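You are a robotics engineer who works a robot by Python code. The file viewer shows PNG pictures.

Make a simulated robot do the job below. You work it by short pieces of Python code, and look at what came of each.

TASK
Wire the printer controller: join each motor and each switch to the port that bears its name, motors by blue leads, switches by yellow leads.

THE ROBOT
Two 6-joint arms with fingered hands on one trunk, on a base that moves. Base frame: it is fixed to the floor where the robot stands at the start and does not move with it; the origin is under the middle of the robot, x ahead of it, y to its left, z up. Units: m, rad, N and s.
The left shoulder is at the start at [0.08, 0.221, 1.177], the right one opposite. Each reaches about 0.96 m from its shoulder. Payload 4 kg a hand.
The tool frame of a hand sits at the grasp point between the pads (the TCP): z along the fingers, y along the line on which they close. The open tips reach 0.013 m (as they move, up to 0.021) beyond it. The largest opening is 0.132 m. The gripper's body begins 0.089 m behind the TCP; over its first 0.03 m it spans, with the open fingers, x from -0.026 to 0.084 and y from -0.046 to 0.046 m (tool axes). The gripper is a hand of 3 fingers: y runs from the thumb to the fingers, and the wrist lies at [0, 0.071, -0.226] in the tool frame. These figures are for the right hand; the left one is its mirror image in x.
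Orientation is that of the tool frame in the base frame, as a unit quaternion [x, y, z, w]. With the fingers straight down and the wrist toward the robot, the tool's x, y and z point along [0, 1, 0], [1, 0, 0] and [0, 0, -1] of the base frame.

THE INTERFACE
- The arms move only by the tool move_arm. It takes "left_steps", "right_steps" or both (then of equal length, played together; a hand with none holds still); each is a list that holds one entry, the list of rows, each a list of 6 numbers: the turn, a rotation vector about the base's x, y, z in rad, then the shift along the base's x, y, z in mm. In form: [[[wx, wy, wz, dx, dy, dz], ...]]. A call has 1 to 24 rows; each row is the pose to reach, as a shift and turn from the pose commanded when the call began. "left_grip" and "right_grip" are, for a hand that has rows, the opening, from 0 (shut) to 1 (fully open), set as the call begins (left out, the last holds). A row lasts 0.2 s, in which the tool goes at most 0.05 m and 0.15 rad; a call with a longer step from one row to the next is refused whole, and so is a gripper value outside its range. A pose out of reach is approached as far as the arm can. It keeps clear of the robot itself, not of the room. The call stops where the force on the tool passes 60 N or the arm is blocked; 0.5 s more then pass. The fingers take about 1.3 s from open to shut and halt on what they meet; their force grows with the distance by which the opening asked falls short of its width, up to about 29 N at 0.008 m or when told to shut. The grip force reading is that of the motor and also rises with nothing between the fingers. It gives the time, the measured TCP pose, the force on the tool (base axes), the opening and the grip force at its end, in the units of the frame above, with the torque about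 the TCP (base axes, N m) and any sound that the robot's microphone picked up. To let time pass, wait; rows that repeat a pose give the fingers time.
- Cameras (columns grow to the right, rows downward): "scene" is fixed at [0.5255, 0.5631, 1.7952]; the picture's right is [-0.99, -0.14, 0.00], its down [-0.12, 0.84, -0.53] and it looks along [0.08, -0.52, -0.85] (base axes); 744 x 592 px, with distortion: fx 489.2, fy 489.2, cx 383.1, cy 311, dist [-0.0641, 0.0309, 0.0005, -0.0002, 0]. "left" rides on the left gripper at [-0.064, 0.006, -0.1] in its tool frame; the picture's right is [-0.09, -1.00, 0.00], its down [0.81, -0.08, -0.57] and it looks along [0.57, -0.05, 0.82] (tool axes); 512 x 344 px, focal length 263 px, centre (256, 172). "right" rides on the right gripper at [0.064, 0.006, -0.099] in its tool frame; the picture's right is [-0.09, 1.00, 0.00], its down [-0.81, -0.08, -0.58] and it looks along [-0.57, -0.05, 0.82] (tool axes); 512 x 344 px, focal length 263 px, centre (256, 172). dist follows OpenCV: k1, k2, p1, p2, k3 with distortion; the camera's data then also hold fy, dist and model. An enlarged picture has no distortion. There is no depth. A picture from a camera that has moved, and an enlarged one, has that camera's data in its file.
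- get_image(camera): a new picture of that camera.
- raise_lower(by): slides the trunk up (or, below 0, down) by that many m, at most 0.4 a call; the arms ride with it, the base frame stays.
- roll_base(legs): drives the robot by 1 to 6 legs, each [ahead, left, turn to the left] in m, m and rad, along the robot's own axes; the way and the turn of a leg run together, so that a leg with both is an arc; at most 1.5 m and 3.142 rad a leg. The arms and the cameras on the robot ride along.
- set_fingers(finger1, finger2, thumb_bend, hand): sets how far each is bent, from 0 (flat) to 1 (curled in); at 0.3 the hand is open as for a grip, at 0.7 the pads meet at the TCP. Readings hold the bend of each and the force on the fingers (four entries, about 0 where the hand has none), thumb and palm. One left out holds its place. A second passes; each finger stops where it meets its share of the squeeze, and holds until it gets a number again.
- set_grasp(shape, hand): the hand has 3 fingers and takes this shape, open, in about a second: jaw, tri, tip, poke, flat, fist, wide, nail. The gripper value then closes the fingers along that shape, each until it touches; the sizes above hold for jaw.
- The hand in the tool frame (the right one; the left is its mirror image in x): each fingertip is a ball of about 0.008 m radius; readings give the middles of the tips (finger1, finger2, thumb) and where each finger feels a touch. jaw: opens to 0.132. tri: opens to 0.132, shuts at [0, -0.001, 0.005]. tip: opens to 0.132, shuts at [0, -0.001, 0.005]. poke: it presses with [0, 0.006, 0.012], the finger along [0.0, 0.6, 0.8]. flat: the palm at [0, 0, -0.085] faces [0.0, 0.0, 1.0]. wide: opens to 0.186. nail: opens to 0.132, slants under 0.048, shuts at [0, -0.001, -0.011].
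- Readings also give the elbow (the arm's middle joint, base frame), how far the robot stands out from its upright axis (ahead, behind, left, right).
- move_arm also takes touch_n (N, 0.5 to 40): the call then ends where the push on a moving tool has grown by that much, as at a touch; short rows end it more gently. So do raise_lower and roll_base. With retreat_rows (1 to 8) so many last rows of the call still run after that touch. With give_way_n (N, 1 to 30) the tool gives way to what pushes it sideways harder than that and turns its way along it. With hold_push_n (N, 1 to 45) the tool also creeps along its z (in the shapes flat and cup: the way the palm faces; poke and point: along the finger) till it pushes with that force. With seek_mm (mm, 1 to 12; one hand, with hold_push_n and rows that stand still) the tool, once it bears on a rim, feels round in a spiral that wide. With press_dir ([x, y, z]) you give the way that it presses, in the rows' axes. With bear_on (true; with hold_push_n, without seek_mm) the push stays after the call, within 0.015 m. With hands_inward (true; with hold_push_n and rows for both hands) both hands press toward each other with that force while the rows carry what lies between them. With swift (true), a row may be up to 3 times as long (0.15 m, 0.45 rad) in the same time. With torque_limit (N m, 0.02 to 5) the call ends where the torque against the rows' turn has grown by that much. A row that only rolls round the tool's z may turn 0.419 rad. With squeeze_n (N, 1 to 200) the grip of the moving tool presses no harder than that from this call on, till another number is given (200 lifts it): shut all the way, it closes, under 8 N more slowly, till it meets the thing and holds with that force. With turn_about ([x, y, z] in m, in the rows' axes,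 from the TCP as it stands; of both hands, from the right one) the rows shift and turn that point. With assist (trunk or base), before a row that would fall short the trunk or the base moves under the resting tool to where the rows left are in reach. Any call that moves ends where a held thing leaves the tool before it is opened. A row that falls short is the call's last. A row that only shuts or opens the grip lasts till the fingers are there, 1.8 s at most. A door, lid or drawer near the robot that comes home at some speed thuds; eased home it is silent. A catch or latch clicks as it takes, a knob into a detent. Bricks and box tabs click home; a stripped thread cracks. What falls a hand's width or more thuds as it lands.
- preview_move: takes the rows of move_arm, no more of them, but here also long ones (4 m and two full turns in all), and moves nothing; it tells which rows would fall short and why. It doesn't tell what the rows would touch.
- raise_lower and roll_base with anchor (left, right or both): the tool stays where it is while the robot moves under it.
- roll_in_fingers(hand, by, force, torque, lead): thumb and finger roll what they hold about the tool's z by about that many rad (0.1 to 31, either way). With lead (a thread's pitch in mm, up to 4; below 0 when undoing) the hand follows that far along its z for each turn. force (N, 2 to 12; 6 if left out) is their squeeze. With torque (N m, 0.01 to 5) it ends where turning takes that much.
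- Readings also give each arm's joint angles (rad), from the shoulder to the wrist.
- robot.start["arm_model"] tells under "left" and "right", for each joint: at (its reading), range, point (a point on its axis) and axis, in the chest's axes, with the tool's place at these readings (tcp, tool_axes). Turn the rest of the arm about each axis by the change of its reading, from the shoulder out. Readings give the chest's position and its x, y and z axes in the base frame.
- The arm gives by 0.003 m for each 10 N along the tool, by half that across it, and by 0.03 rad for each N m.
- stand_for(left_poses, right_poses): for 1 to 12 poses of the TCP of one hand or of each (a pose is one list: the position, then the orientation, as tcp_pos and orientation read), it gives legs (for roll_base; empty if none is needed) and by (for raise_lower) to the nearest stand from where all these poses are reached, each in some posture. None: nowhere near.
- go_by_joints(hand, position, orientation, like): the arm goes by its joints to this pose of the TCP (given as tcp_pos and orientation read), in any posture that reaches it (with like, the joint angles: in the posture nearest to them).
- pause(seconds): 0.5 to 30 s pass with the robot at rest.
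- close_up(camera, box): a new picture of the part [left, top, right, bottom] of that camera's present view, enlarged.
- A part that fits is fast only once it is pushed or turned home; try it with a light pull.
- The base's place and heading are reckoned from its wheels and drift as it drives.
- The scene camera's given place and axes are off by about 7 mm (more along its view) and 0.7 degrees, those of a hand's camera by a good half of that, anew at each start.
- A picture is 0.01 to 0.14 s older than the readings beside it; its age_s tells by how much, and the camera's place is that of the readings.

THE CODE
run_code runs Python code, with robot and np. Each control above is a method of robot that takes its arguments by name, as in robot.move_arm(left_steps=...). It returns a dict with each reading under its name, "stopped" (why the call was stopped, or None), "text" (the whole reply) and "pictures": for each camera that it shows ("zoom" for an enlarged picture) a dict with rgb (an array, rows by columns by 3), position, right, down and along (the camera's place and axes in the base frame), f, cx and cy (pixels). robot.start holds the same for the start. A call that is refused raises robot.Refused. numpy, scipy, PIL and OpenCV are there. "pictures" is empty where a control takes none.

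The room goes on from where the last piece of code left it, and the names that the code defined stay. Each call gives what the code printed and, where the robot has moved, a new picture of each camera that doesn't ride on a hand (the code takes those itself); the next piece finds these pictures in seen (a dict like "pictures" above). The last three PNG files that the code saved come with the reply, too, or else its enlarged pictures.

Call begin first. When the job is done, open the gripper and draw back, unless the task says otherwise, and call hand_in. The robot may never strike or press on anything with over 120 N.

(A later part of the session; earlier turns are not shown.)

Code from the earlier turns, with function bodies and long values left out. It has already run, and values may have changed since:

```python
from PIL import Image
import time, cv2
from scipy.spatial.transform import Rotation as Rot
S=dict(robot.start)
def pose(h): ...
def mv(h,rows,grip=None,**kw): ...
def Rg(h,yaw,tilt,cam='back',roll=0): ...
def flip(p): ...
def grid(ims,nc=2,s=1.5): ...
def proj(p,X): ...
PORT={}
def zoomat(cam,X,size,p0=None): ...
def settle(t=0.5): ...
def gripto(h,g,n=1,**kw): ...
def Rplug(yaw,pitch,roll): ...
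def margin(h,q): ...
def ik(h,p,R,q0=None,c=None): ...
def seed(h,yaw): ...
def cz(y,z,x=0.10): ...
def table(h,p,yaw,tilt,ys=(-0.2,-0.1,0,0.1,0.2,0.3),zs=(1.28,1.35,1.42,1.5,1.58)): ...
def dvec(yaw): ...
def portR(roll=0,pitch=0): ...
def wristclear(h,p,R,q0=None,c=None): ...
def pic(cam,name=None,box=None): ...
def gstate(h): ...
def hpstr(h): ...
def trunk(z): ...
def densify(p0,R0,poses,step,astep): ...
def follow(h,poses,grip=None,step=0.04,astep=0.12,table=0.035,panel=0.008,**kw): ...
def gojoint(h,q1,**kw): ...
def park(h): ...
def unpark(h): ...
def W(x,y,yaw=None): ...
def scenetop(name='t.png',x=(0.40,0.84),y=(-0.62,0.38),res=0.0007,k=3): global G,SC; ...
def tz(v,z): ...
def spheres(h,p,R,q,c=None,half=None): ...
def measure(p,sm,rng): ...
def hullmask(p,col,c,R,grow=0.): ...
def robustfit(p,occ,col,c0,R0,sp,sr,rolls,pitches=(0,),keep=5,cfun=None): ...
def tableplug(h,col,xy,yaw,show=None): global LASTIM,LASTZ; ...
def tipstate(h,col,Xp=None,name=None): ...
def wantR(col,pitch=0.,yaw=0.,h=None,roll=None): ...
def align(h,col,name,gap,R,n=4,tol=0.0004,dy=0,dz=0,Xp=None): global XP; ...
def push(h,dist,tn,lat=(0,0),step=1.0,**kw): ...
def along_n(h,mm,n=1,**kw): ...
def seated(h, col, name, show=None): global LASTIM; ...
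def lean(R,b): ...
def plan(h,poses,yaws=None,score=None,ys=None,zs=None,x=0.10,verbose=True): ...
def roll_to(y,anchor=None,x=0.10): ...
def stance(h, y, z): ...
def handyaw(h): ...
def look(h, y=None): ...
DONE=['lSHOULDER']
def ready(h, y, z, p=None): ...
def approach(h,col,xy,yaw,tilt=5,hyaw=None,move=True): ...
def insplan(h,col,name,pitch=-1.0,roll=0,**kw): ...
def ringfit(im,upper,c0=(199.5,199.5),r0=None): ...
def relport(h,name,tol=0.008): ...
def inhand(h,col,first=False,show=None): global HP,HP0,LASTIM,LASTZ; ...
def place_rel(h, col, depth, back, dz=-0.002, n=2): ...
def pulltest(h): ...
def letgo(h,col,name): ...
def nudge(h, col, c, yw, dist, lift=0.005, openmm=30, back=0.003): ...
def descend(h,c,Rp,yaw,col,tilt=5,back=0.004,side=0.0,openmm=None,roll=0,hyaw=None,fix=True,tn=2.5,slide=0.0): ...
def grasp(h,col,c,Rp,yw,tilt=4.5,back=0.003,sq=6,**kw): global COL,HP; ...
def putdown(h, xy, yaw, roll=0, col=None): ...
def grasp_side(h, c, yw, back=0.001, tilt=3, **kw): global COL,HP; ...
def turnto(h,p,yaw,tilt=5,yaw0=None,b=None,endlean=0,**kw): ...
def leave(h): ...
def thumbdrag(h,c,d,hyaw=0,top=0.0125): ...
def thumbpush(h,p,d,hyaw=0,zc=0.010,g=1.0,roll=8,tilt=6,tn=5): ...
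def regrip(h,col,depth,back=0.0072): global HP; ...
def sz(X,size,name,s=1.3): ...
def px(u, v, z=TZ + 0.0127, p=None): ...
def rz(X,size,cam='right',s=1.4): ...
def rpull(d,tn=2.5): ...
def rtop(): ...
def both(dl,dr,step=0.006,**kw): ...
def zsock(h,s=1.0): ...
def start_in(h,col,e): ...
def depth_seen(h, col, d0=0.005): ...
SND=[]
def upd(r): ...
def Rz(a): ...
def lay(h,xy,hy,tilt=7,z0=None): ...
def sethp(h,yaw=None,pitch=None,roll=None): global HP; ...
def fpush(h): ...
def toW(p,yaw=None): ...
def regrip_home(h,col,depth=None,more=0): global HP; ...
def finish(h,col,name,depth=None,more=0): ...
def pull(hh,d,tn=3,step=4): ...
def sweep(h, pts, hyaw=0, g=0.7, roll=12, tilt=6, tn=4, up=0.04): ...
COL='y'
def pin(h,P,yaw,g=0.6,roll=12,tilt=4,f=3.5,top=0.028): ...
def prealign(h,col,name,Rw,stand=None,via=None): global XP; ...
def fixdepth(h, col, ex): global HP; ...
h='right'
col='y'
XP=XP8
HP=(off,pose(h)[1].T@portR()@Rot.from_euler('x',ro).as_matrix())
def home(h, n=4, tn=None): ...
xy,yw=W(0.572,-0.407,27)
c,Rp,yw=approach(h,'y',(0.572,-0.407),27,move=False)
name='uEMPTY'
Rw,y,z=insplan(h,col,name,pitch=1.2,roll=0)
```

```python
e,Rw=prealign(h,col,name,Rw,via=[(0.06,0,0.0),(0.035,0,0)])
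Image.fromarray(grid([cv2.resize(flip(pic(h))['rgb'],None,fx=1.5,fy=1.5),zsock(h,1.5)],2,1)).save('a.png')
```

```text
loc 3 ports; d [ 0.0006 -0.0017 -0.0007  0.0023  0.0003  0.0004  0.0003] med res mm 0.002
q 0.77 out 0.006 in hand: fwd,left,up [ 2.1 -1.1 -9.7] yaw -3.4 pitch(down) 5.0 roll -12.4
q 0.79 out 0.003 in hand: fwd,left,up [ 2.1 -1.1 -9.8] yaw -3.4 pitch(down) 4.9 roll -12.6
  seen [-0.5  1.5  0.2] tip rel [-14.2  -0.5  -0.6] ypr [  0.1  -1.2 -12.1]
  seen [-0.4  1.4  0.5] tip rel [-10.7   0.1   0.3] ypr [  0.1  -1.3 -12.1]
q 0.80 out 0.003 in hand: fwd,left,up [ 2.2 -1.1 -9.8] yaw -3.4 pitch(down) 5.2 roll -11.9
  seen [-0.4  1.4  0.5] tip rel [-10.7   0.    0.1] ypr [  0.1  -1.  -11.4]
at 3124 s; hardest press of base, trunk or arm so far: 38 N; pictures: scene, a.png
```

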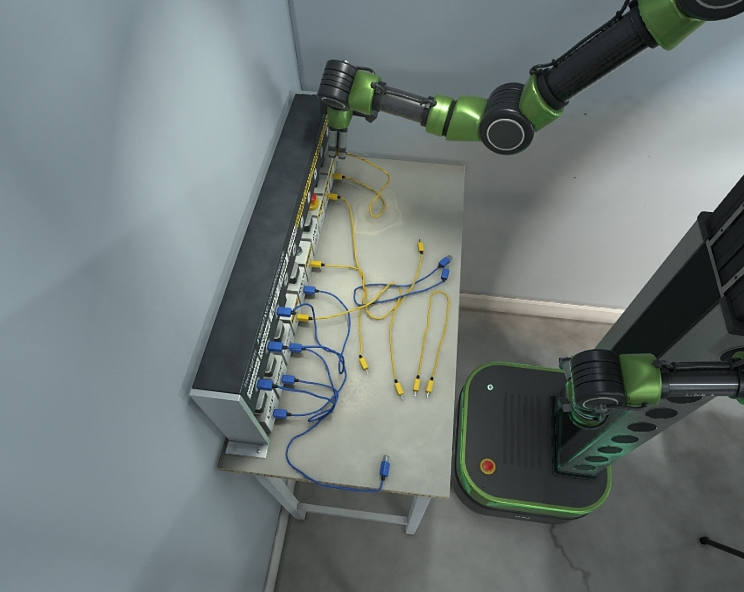

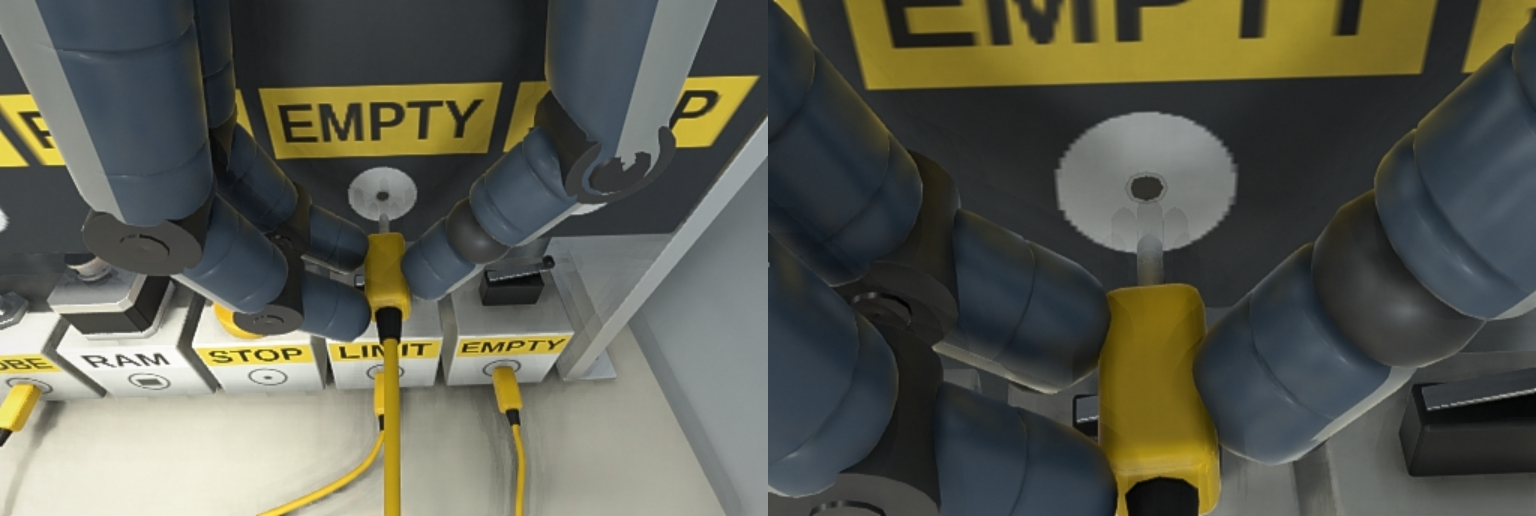

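```python
e=start_in(h,col,e)
print(e,depth_seen(h,col))
Image.fromarray(zsock(h,1.5)).save('a.png')
```

```text
push stop [] tip [ 6.5 -1.5 -0.2] F [-0.59, -0.3, -0.8] ff [4.0, 4.5, 0.1, 0.0, 8.5, 0.0] w 0.0073 touch [[0.0105, 0.0068, 0.0046], [-0.0112, 0.006, 0.0045], [-0.0003, -0.0059, 0.0054]]
push stop [] tip [ 8.6 -1.6  0.8] F [-4.54, 0.06, -1.25] ff [5.1, 5.1, 0.0, 0.1, 10.1, 0.0] w 0.0083 touch [[0.0121, 0.0079, 0.0048], [-0.012, 0.0067, 0.005], [-0.0006, -0.0056, 0.0035]]
[ 0.0086 -0.0016  0.0008] (np.int64(6), 0.0075000000000000015)
at 3134 s; hardest press of base, trunk or arm so far: 38 N; pictures: scene, a.png
```

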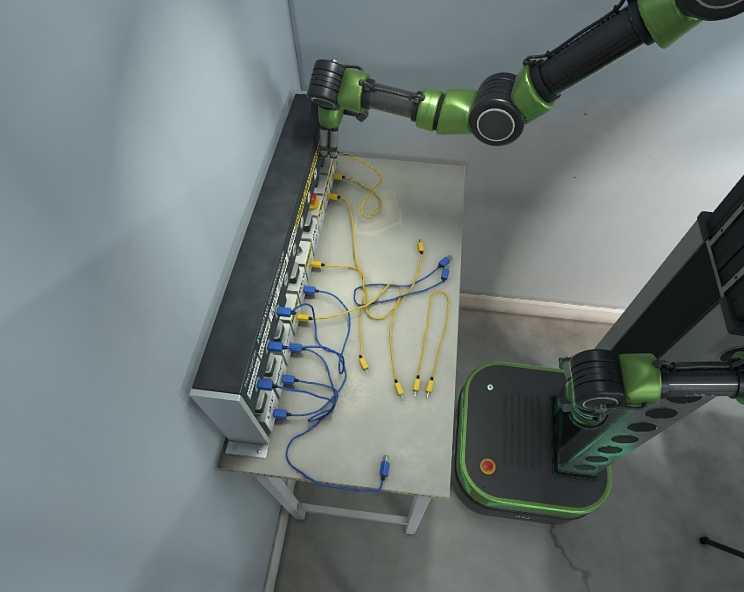

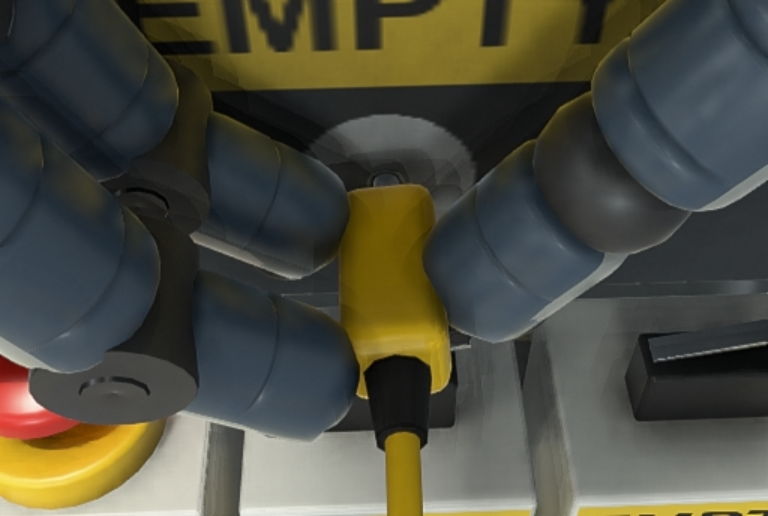

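```python
def regrip_home(h,col,depth=None,more=0):
    global HP
    along_n(h,-0.8-max(0,fpush(h)-3)*0.15);gripto(h,(21 if col=='b' else 17)/132);settle()
    s,d=depth_seen(h,col);print('depth after opening',s,d);a=zsock(h,1.4)
    if more:
        w=np.radians(-more);mv(h,[[0,w/2,0,-1,0,0],[0,w,0,-2,0,0]]);settle()
    off=place_rel(h,col,depth or d,0.0072,dz=-0.001)
    gripto(h,0.0,squeeze_n=10);gripto(h,0.0,squeeze_n=20);settle()
    tR=pose(h)[1];ro=Rot.from_matrix(portR().T@tR@HP[1]).as_euler('ZYX')[2] if col=='y' else 0
    HP=(off,tR.T@portR()@Rot.from_euler('x',ro).as_matrix());gstate(h)
    if XP[2]<0.9:print(wristclear(h,*pose(h)))
    n=len(SND);ok=home(h) or any('snap' in l for t,l in SND[n:]);print('snap',ok,depth_seen(h,col))
    return ok,a,zsock(h,1.4)
ok=finish(h,col,name,more=1);print(ok,DONE)
```

```text
depth after opening 6 0.0055000000000000005
t 3140.4 w 0.0068 ff [8.0, 9.8, 0.1, 0.0, 20.7, 0.1] tips [[0.0121, 0.011, 0.0054], [-0.0119, 0.0119, 0.0052], [0.0007, -0.0108, 0.0041]] touch [[0.01, 0.0051, 0.0033], [-0.0111, 0.0073, 0.0047], [-0.0012, -0.0051, 0.0041]]
  SOUND (3145.5, 'heard: snap')
push full ['heard: snap'] tip [14.  -0.8 -1.3] F [-17.29, -1.55, 0.05] ff [8.6, 10.7, 0.1, 0.1, 21.6, 0.0] w 0.0075 touch [[0.011, 0.0056, 0.003], [-0.0111, 0.0068, 0.0051], [-0.0001, -0.0046, 0.0041]]
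snap True (np.int64(6), 0.01375)
pull [-13.4, -8.6, -4.2, -1.3, 0.8, 3.9]
True ['lSHOULDER', 'lEMPTY', 'lAUGER', 'lLIFT', 'uLIFT', 'uSHOULDER', 'uELBOW', 'lELBOW', 'lHOME', 'lPROBE', 'lLIMIT', 'uEMPTY']
at 3159 s; hardest press of base, trunk or arm so far: 38 N; pictures: scene, a.png
```

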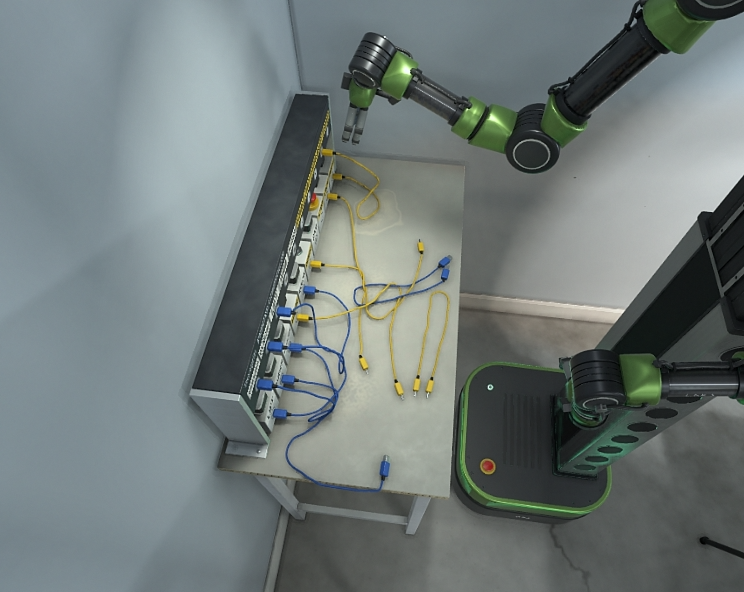

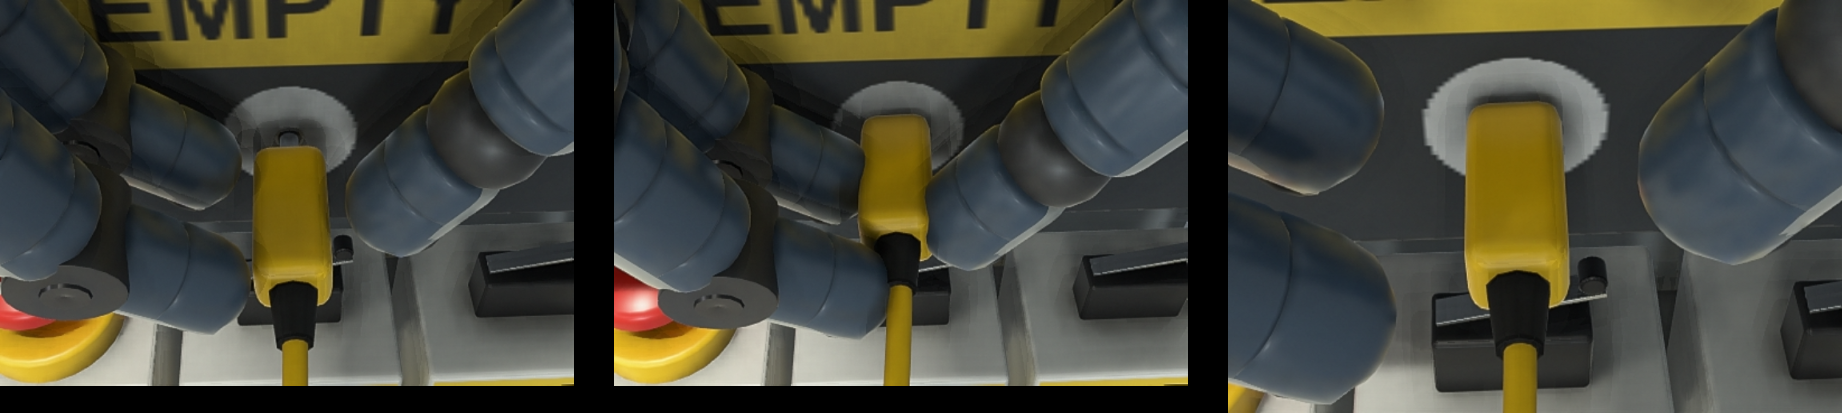

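```python
ims=[]
def viewplug(h,name,size=0.045):
    return flip(zoomat(h,PORT[name]-portR()[:,0]*0.012,size))['rgb']
follow(h,[([0.70,-0.30,1.0],Rg(h,0,12))],table=0.02,panel=0.0)
stance(h,0.1,1.50)
follow(h,[([0.755,-0.19,0.90],Rg(h,0,5))],table=0.02,panel=0.005);settle();look(h)
follow(h,[([0.775,PORT['lPROBE'][1],0.875],Rg(h,0,6))],table=0.02,panel=0.005);settle()
XP=PORT['lPROBE'].copy();print(depth_seen(h,'y'));ims.append(viewplug(h,'lPROBE'));ims.append(viewplug(h,'lELBOW'))
Image.fromarray(grid(ims,2,1.4)).save('a.png')
```

```text
loc 2 ports; d [ 0.0002 -0.0004 -0.0018  0.0003  0.      0.     -0.    ] med res mm 0.0
(np.int64(6), 0.01325)
at 3169 s; hardest press of base, trunk or arm so far: 38 N; pictures: scene, a.png
```

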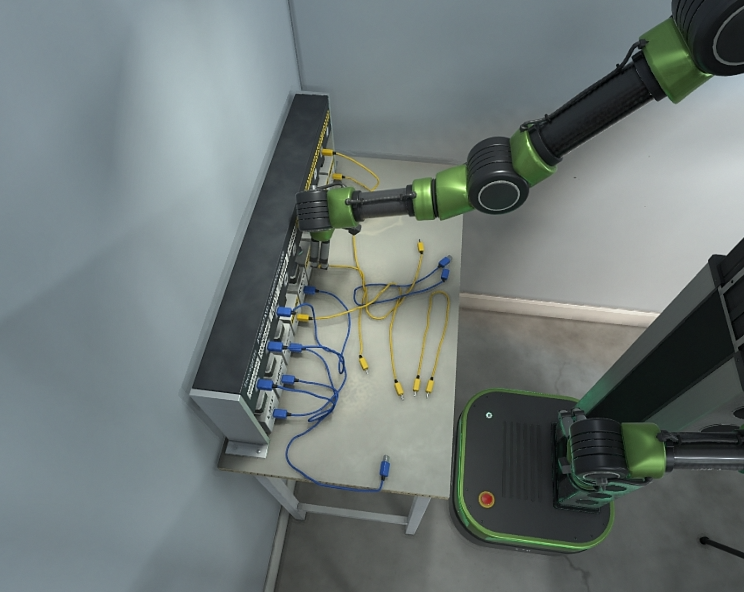

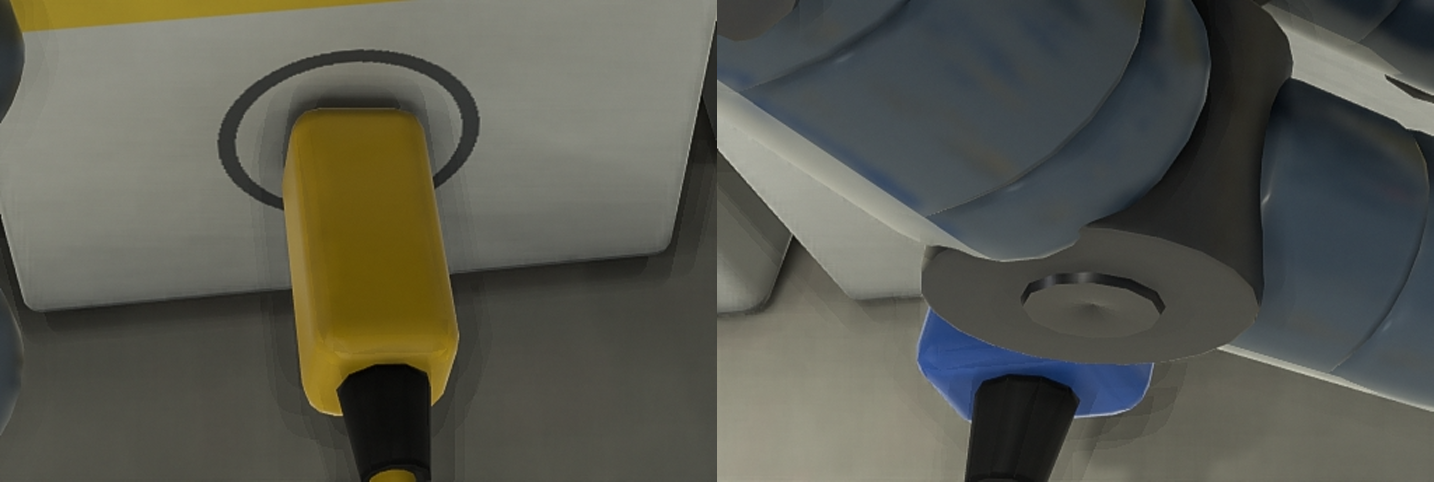

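```python
follow(h,[([0.765,-0.13,0.895],Rg(h,0,6)),([0.765,-0.06,0.895],Rg(h,0,6))],table=0.02,panel=0.005,grip=0.75,step=0.015);settle()
ims=[viewplug(h,'lHOME'),viewplug(h,'lELBOW')]
XP=PORT['lHOME'].copy();print(depth_seen(h,'y'));XP=PORT['lELBOW'].copy();print(depth_seen(h,'b'))
Image.fromarray(grid(ims+[flip(pic(h))['rgb']],3,1.1)).save('a.png')
```

```text
(np.int64(6), 0.01325)
(np.int64(6), 0.011749999999999998)
at 3171 s; hardest press of base, trunk or arm so far: 38 N; pictures: scene, a.png
```

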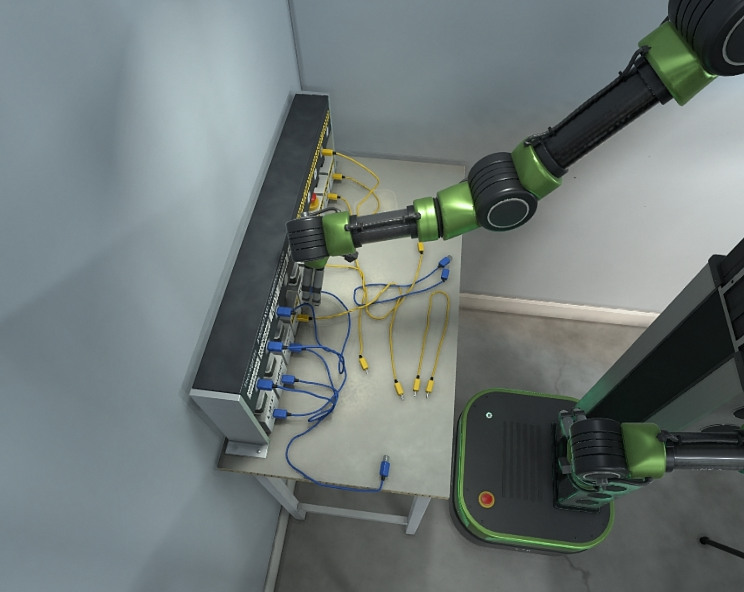

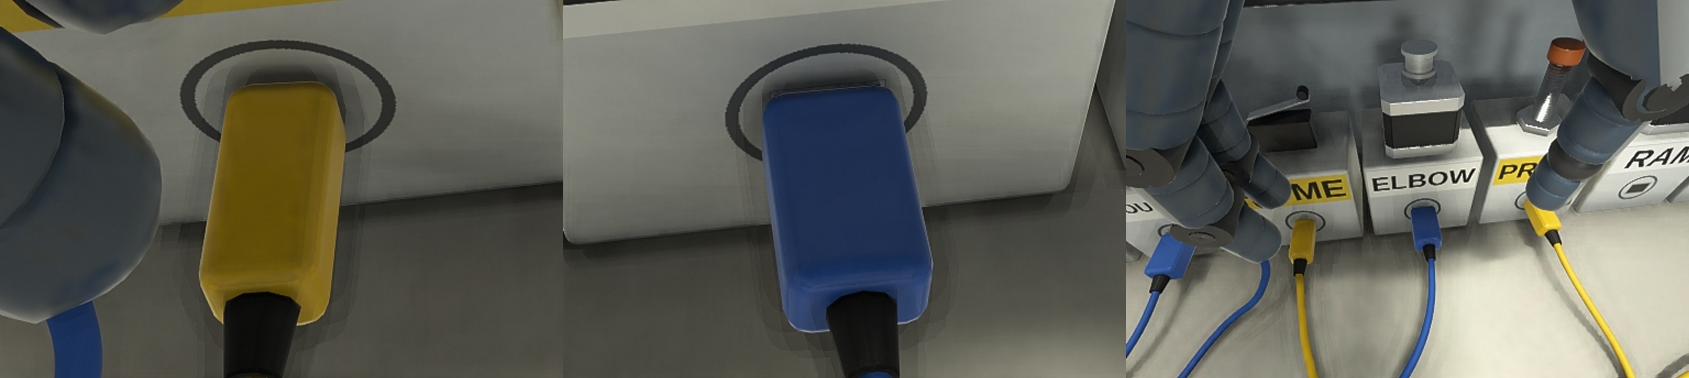

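```python
follow(h,[([0.72,-0.07,0.93],Rg(h,0,10)),([0.60,-0.07,0.95],Rg(h,0,10))],table=0.02,panel=0.005,grip=0.36)
xy,yw=W(0.478,0.13,88)
for z in (0.815,0.90): table(h,np.r_[xy,z],yw,5,ys=(0,0.1,0.2,0.3,0.35),zs=(1.42,1.5,1.54,1.58))
for b in (30,45,60):
  for p_ in ([0.55,-0.05,1.36],[0.6,-0.05,1.36],[0.55,-0.15,1.36]):
    q,e=ik(h,np.array(p_),lean(Rg(h,0,0),b),seed(h,0),cz(0.1,1.58));print(b,p_,round(e,4),round(margin(h,q),2),q.round(2))
```

```text
right [0.488 0.125 0.815] 88.18434068457205 5   y: (0, 0.1, 0.2, 0.3, 0.35)
1.42  0.79  0.76  0.50  0.05    - 
1.5  0.86  0.78  0.60  0.07    - 
1.54  0.75  0.68  0.54  0.08    - 
1.58  0.62  0.57  0.43  0.09    - 
right [0.488 0.125 0.9  ] 88.18434068457205 5   y: (0, 0.1, 0.2, 0.3, 0.35)
1.42  0.58  0.54  0.39  0.04    - 
1.5  0.78  0.75  0.49  0.05    - 
1.54  0.88  0.82  0.54  0.06    - 
1.58  0.87  0.80  0.59  0.07    - 
30 [0.55, -0.05, 1.36] 0.0931 0.0 [-0.52  0.35  0.    2.51 -1.31 -2.01 -2.04]
30 [0.6, -0.05, 1.36] 0.0746 0.0 [-0.44  0.41  0.    2.37 -1.18 -2.01 -1.96]
30 [0.55, -0.15, 1.36] 0.0637 0.0 [-0.17  0.3   0.    2.57 -1.03 -2.01 -2.14]
45 [0.55, -0.05, 1.36] 0.0209 0.0 [-0.59  0.15  0.    2.57 -1.24 -2.01 -1.71]
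45 [0.6, -0.05, 1.36] 0.0 0.0 [-0.49  0.23  0.    2.48 -1.14 -2.01 -1.68]
45 [0.55, -0.15, 1.36] 0.073 0.0 [-0.19  0.06  0.    2.57 -0.92 -1.95 -1.82]
60 [0.55, -0.05, 1.36] 0.0375 0.0 [-0.67 -0.07  0.    2.57 -1.25 -1.84 -1.34]
60 [0.6, -0.05, 1.36] 0.0 0.04 [-0.56  0.03  0.    2.53 -1.15 -1.77 -1.36]
60 [0.55, -0.15, 1.36] 0.1112 0.0 [-0.23 -0.23  0.    2.57 -0.89 -1.62 -1.44]
at 3173 s; hardest press of base, trunk or arm so far: 38 N; pictures: scene
```

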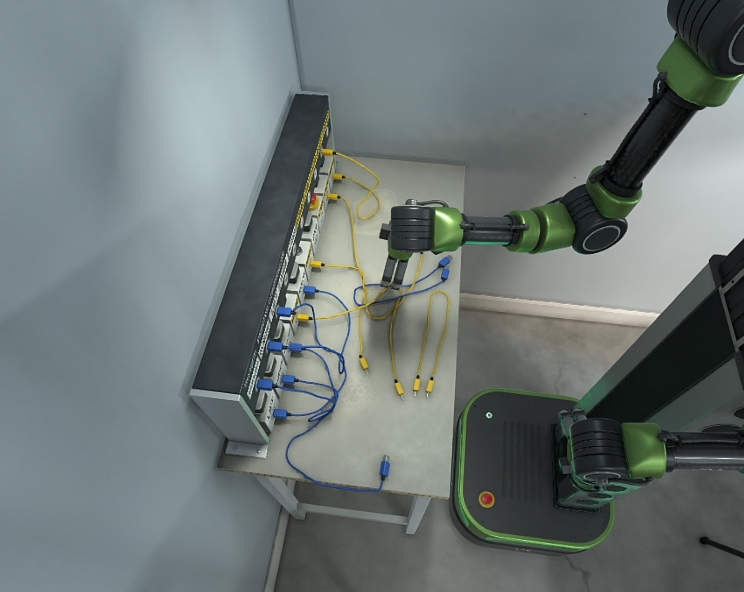

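```python
turnto(h,np.r_[xy,0.92],yw,5)
follow(h,[(np.r_[xy,0.855]-0.003*dvec(yw),Rg(h,yw,5))],table=0.02,panel=0.003,grip=0.5);settle()
c,Rp,yw=tableplug(h,'y',xy,yw);a=LASTIM
c2,Rp2,yw2=tableplug(h,'y',c[:2]+[0.029,0],yw)
print((c2-c)*1000)
Image.fromarray(grid([cv2.resize(flip(pic(h))['rgb'],None,fx=1.5,fy=1.5),a],2,1)).save('a.png')
```

```text
table fit q 0.63 out 0.000 [0.4892 0.1245 0.8094] yaw,pitch(down),roll [80.9  0.6 -7.6]
table fit q 0.80 out 0.000 [0.5176 0.1254 0.8087] yaw,pitch(down),roll [86.3  2.1  3.8]
[28.4038  0.943  -0.6446]
at 3179 s; hardest press of base, trunk or arm so far: 38 N; pictures: scene, a.png
```

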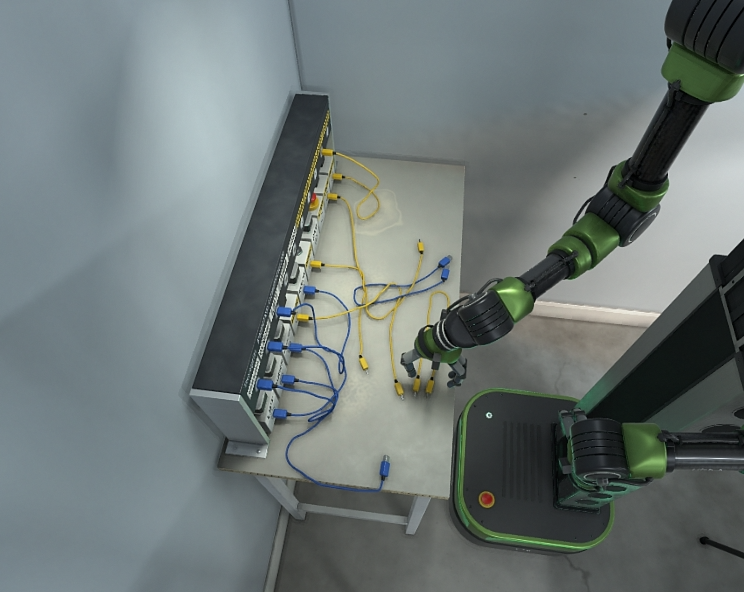

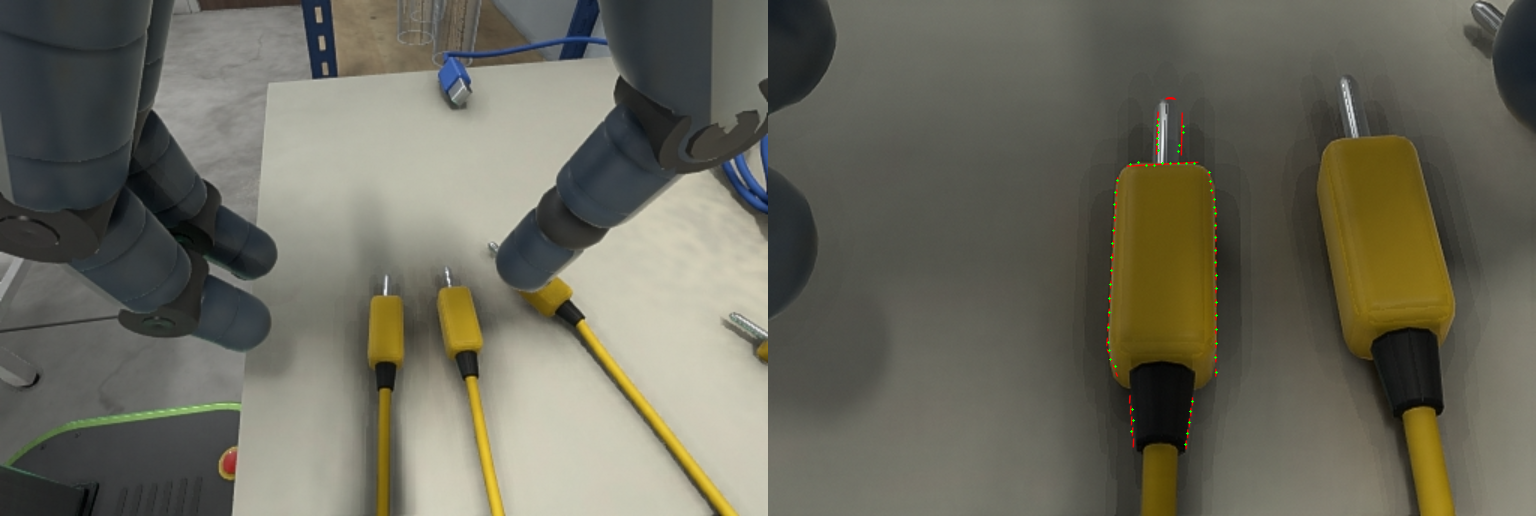

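```python
m=(c+c2)/2
turnto(h,[m[0],m[1]+0.05,0.88],0,6)
sweep(h,[(m[0]+0.001,m[1]+0.019,0.0095),(m[0]+0.002,m[1]+0.002,0.0095),(m[0]+0.010,m[1]-0.002,0.0095),(m[0]+0.018,m[1]-0.003,0.0095),(m[0]+0.015,m[1]-0.003,0.011)],hyaw=0,g=0.6)
turnto(h,np.r_[c[:2],0.87],85,5)
follow(h,[(np.r_[c[:2],0.855]-0.003*dvec(85),Rg(h,85,5))],table=0.02,panel=0.003,grip=0.5);settle()
c,Rp,yw=tableplug(h,'y',c[:2],84)
Image.fromarray(grid([cv2.resize(flip(pic(h))['rgb'],None,fx=1.5,fy=1.5),LASTIM],2,1)).save('a.png')
```

```text
Traceback (most recent call last):
  File "code327", line 2, in <module>
    turnto(h,[m[0],m[1]+0.05,0.88],0,6)
    ~~~~~~^^^^^^^^^^^^^^^^^^^^^^^^^^^^^
  File "code94", line 13, in turnto
    raise err
  File "code94", line 9, in turnto
    _,mm,_=vet(h,densify(p0,R0,ps,0.04,0.12),table=kw.get('table',.035),panel=kw.get('panel',.008))
           ~~~^^^^^^^^^^^^^^^^^^^^^^^^^^^^^^^^^^^^^^^^^^^^^^^^^^^^^^^^^^^^^^^^^^^^^^^^^^^^^^^^^^^^^
  File "code61", line 23, in vet
    if e>0.003 or np.abs(q1-q).max()>0.7: raise RuntimeError('unreachable %s %s e=%.4f q=%s'%(h,p.round(3),e,q1.round(2)))
                                          ^^^^^^^^^^^^^^^^^^^^^^^^^^^^^^^^^^^^^^^^^^^^^^^^^^^^^^^^^^^^^^^^^^^^^^^^^^^^^^^^
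RuntimeError: unreachable right [0.503 0.175 0.88 ] e=0.0078 q=[-0.9   0.25  0.    1.31 -0.54 -2.01 -0.76]
at 3179 s; hardest press of base, trunk or arm so far: 38 N; pictures: none, as the robot has not moved
```

```python
table(h,[m[0],m[1]+0.05,0.83],0,6,ys=(0.15,0.2,0.25,0.3),zs=(1.5,1.54,1.58))
stance(h,0.22,1.52)
c,Rp,yw=tableplug(h,'y',c[:2],84);c2,Rp2,yw2=tableplug(h,'y',c[:2]+[0.029,0],86);m=(c+c2)/2
turnto(h,[m[0],m[1]+0.05,0.88],0,6)
sweep(h,[(m[0]+0.001,m[1]+0.019,0.0095),(m[0]+0.002,m[1]+0.002,0.0095),(m[0]+0.010,m[1]-0.002,0.0095),(m[0]+0.018,m[1]-0.003,0.0095),(m[0]+0.015,m[1]-0.003,0.011)],hyaw=0,g=0.6)
turnto(h,np.r_[c[:2],0.87],85,5)
follow(h,[(np.r_[c[:2],0.855]-0.003*dvec(85),Rg(h,85,5))],table=0.02,panel=0.003,grip=0.5);settle()
c,Rp,yw=tableplug(h,'y',c[:2],84)
Image.fromarray(grid([cv2.resize(flip(pic(h))['rgb'],None,fx=1.5,fy=1.5),LASTIM],2,1)).save('a.png')
```

```text
right [0.503 0.175 0.83 ] 0 6   y: (0.15, 0.2, 0.25, 0.3)
1.5  0.13  0.15  0.20  0.27
1.54  0.25  0.26  0.30  0.36
1.58  0.38  0.38  0.41  0.47
table fit q 0.71 out 0.000 [0.489  0.126  0.8086] yaw,pitch(down),roll [80.9  2.6 -8.8]
table fit q 0.79 out 0.000 [0.5176 0.1265 0.8086] yaw,pitch(down),roll [86.2  2.1  5.1]
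thumb [503.8 145.3   8.6] [0.03, 0.0, -0.23] 
thumb [505.7 127.6  10.3] [-0.12, -0.05, 0.38] 
thumb [512.4 126.1   9.8] [0.54, 0.17, -0.34] 
thumb [522.9 122.8   9.5] [-0.06, 0.13, -0.29] 
thumb [517.8 120.9  11.6] [0.04, -0.24, -0.17] 
table fit q 0.68 out 0.000 [0.4885 0.1255 0.8094] yaw,pitch(down),roll [82.9  1.   6.8]
at 3211 s; hardest press of base, trunk or arm so far: 38 N; pictures: scene, a.png
```

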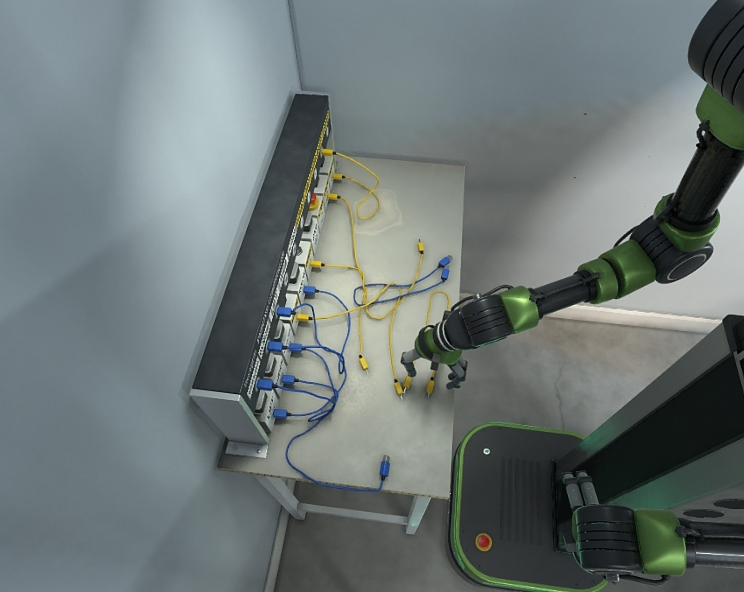

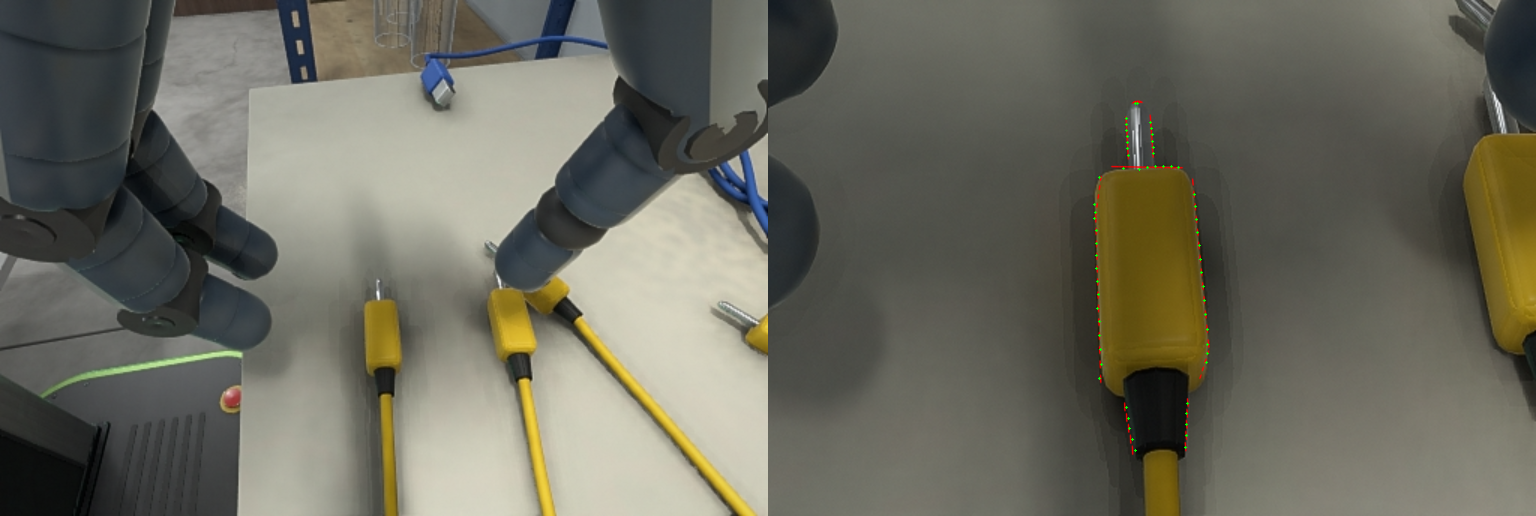

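```python
yw=82
grasp(h,'y',c,Rplug(np.radians(yw),0,0),yw,back=0.003,tilt=4.5)
for bx in (0.10,0.02):
 for yw_ in (0,30):
  for b in (40,55):
    row=[]
    for p_ in ([0.55,0.05,1.35],[0.6,0.05,1.35],[0.62,-0.05,1.35],[0.65,-0.1,1.35]):
        q,e=ik(h,np.array(p_),lean(Rg(h,yw_,0),b),seed(h,yw_),cz(0.22,1.58,bx));row.append('%5.2f'%margin(h,q) if e<1e-3 else '  -  ')
    print(bx,yw_,b,*row)
```

```text
down: err [ 0.7 -0.5] z-TZ 12.4 F [0.13, -0.01, 0.7] [1.5, 0.0, 0.0, 0.0, 0.0, 0.0] touched
t 3223.8 w 0.0099 ff [2.9, 2.8, 0.1, 0.1, 5.7, 0.0] tips [[0.0123, 0.0124, 0.0053], [-0.0113, 0.013, 0.0051], [0.0001, -0.0126, 0.0046]] touch [[0.0115, 0.0062, 0.0053], [-0.0119, 0.007, 0.0053], [0.0004, -0.0069, 0.0037]]
q 0.71 out 0.000 in hand: fwd,left,up [-0.3 -0.6 -5.6] yaw 1.4 pitch(down) 5.2 roll 0.1
0.1 0 40   -     -    0.07  0.15
0.1 0 55   -    0.03  0.00  0.09
0.1 30 40   -    0.03  0.02  0.11
0.1 30 55   -    0.00   -    0.07
0.02 0 40   -    0.05  0.15  0.23
0.02 0 55  0.10  0.24  0.24  0.33
0.02 30 40  0.11  0.25  0.26  0.36
0.02 30 55  0.07  0.21  0.21  0.30
at 3224 s; hardest press of base, trunk or arm so far: 38 N; pictures: scene, a.png
```

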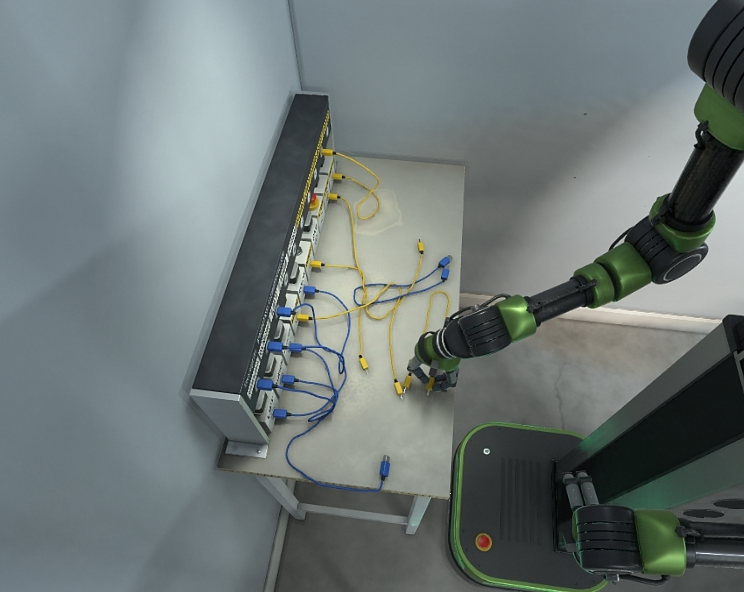

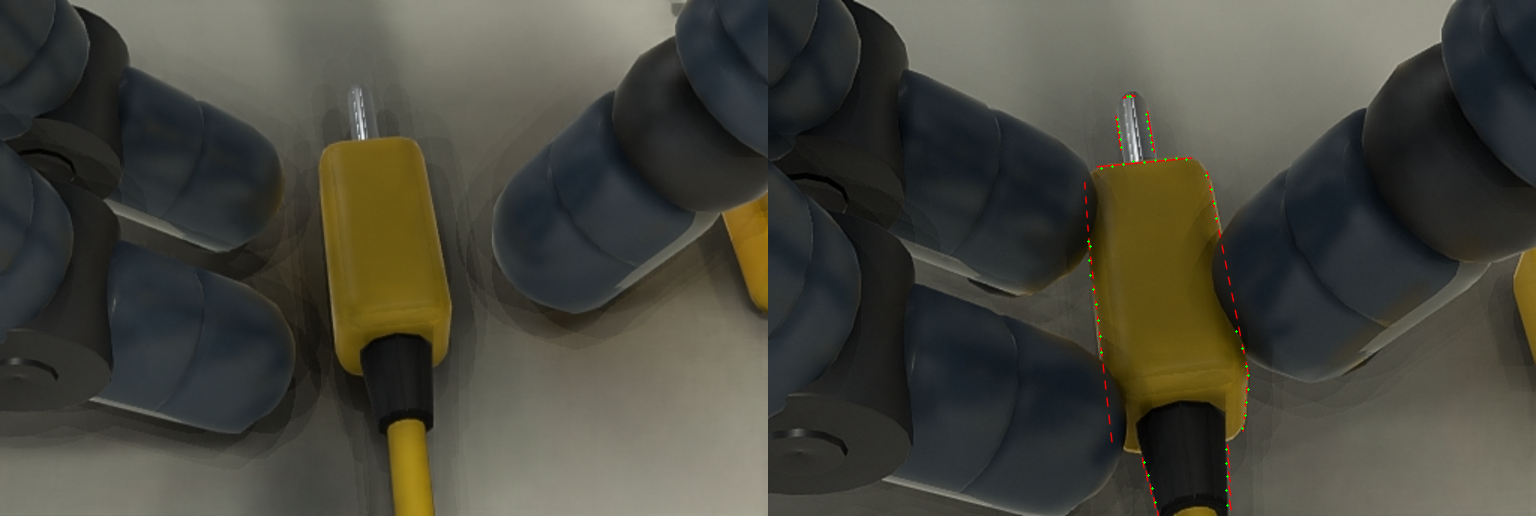

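```python
gripto(h,0.0,squeeze_n=9)
follow(h,[([0.50,0.11,0.90],Rg(h,82,5))],table=0.01,step=0.012);settle()
stance(h,0.22,1.58)
bx,by,bh=S['robot x, y, heading'];r=upd(robot.roll_base(legs=[[-0.08,0,0]],anchor=h));print(r['stopped'],S['robot x, y, heading'])
follow(h,[([0.52,0.08,1.0],lean(Rg(h,55,3),8)),([0.55,0.07,1.12],lean(Rg(h,35,0),25)),([0.58,0.08,1.25],lean(Rg(h,30,0),42))],step=0.015,astep=0.06);settle()
print(S[h+'_mean force']);gstate(h)
_=sz([0.55,0.08,0.95],0.6,'b.png')
```

```text
None [0.0333, 0.2187, -0.001]
[-0.02, 0.04, 0.23]
t 3238.2 w 0.0086 ff [5.0, 3.8, 0.0, 0.0, 8.7, 0.0] tips [[0.0124, 0.0114, 0.0045], [-0.0117, 0.0124, 0.0047], [0.0001, -0.0126, 0.0046]] touch [[0.0106, 0.0062, 0.005], [-0.012, 0.0061, 0.0045], [-0.0006, -0.0072, 0.004]]
at 3238 s; hardest press of base, trunk or arm so far: 38 N; pictures: scene, b.png
```

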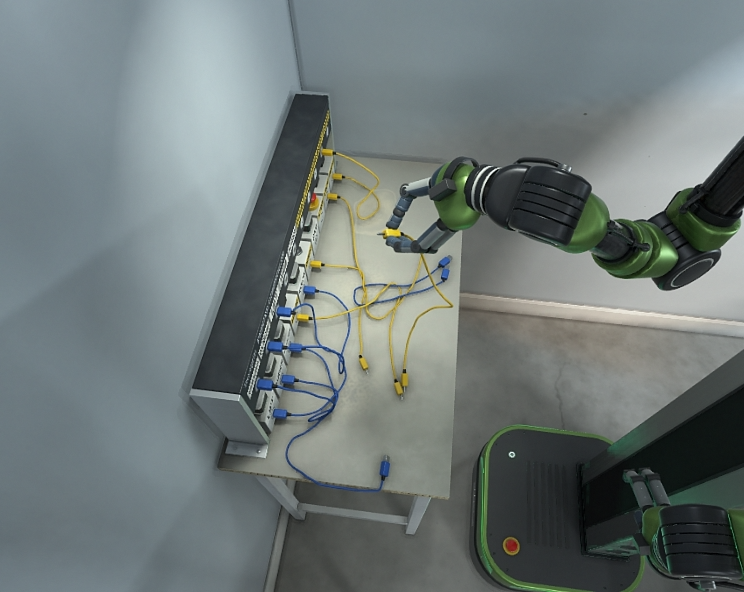

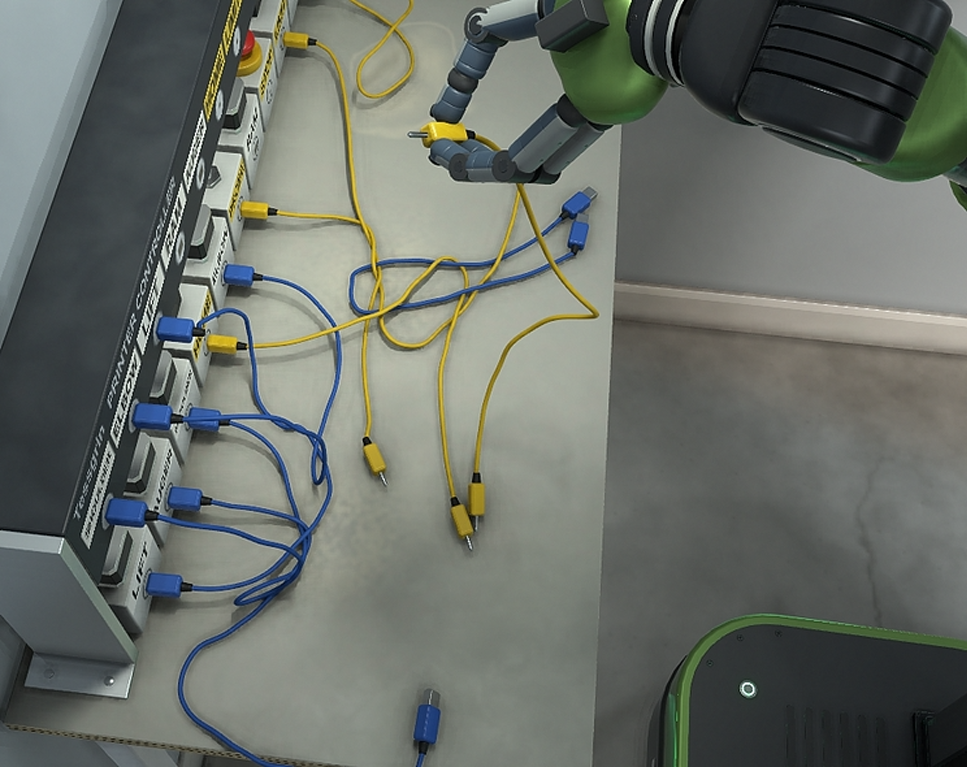

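```python
follow(h,[([0.60,0.07,1.365],lean(Rg(h,30,0),45))],step=0.008,astep=0.06);settle(1.5)
print(S[h+'_mean force']);gstate(h)
_=sz([0.55,0.05,0.95],0.6,'b.png')
```

```text
[-0.07, 0.26, -0.31]
t 3244.1 w 0.0085 ff [4.7, 4.0, 0.0, 0.0, 8.6, 0.0] tips [[0.0122, 0.0123, 0.0045], [-0.0117, 0.0124, 0.0047], [0.0001, -0.0126, 0.0046]] touch [[0.0112, 0.006, 0.0055], [-0.0122, 0.0063, 0.0055], [0.0002, -0.0067, 0.0038]]
at 3244 s; hardest press of base, trunk or arm so far: 38 N; pictures: scene, b.png
```

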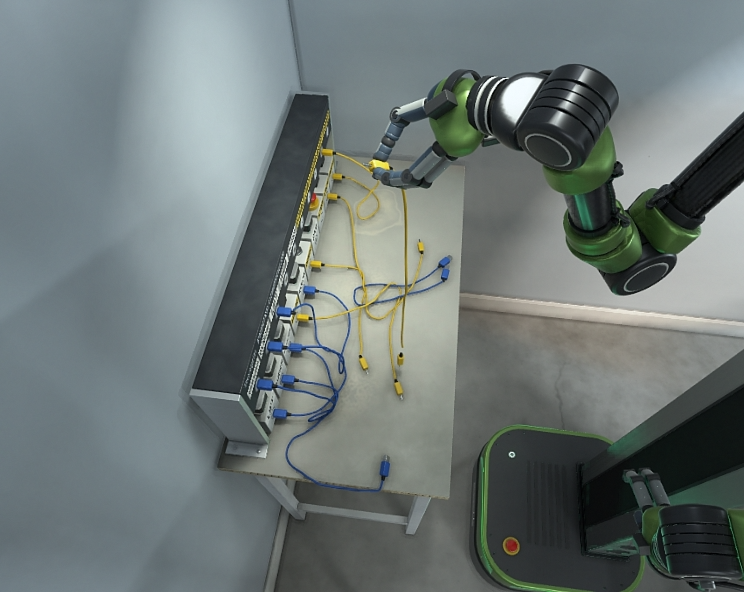

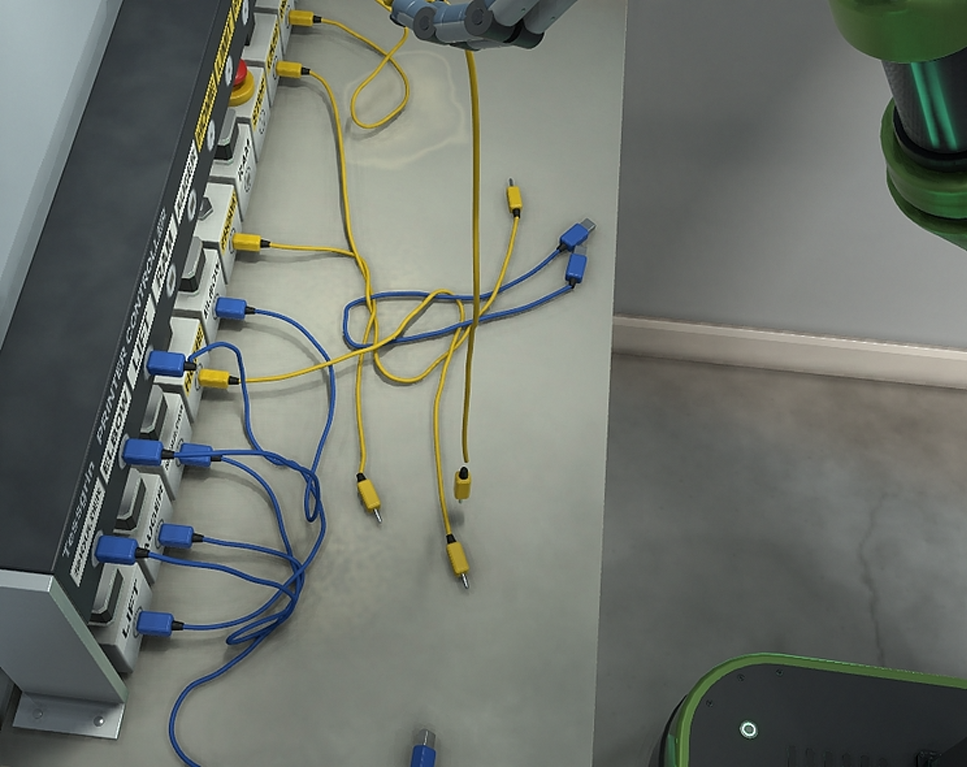

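```python
settle(1.0)
a=sz([0.55,0.085,0.85],0.16,None,1.5)
p0=pic(h);b=flip(zoomat(h,np.array([0.55,0.08,0.86]),0.25,p0))['rgb'] if proj(p0,np.array([[0.55,0.08,0.86]]))[0].min()>0 else None
Image.fromarray(a).save('a.png');Image.fromarray(cv2.resize(flip(p0)['rgb'],None,fx=1.5,fy=1.5)).save('b.png');print(SND[-2:])
```

```text
[(3070.2, 'heard: snap'), (3145.5, 'heard: snap')]
at 3248 s; hardest press of base, trunk or arm so far: 38 N; pictures: scene, a.png, b.png
```

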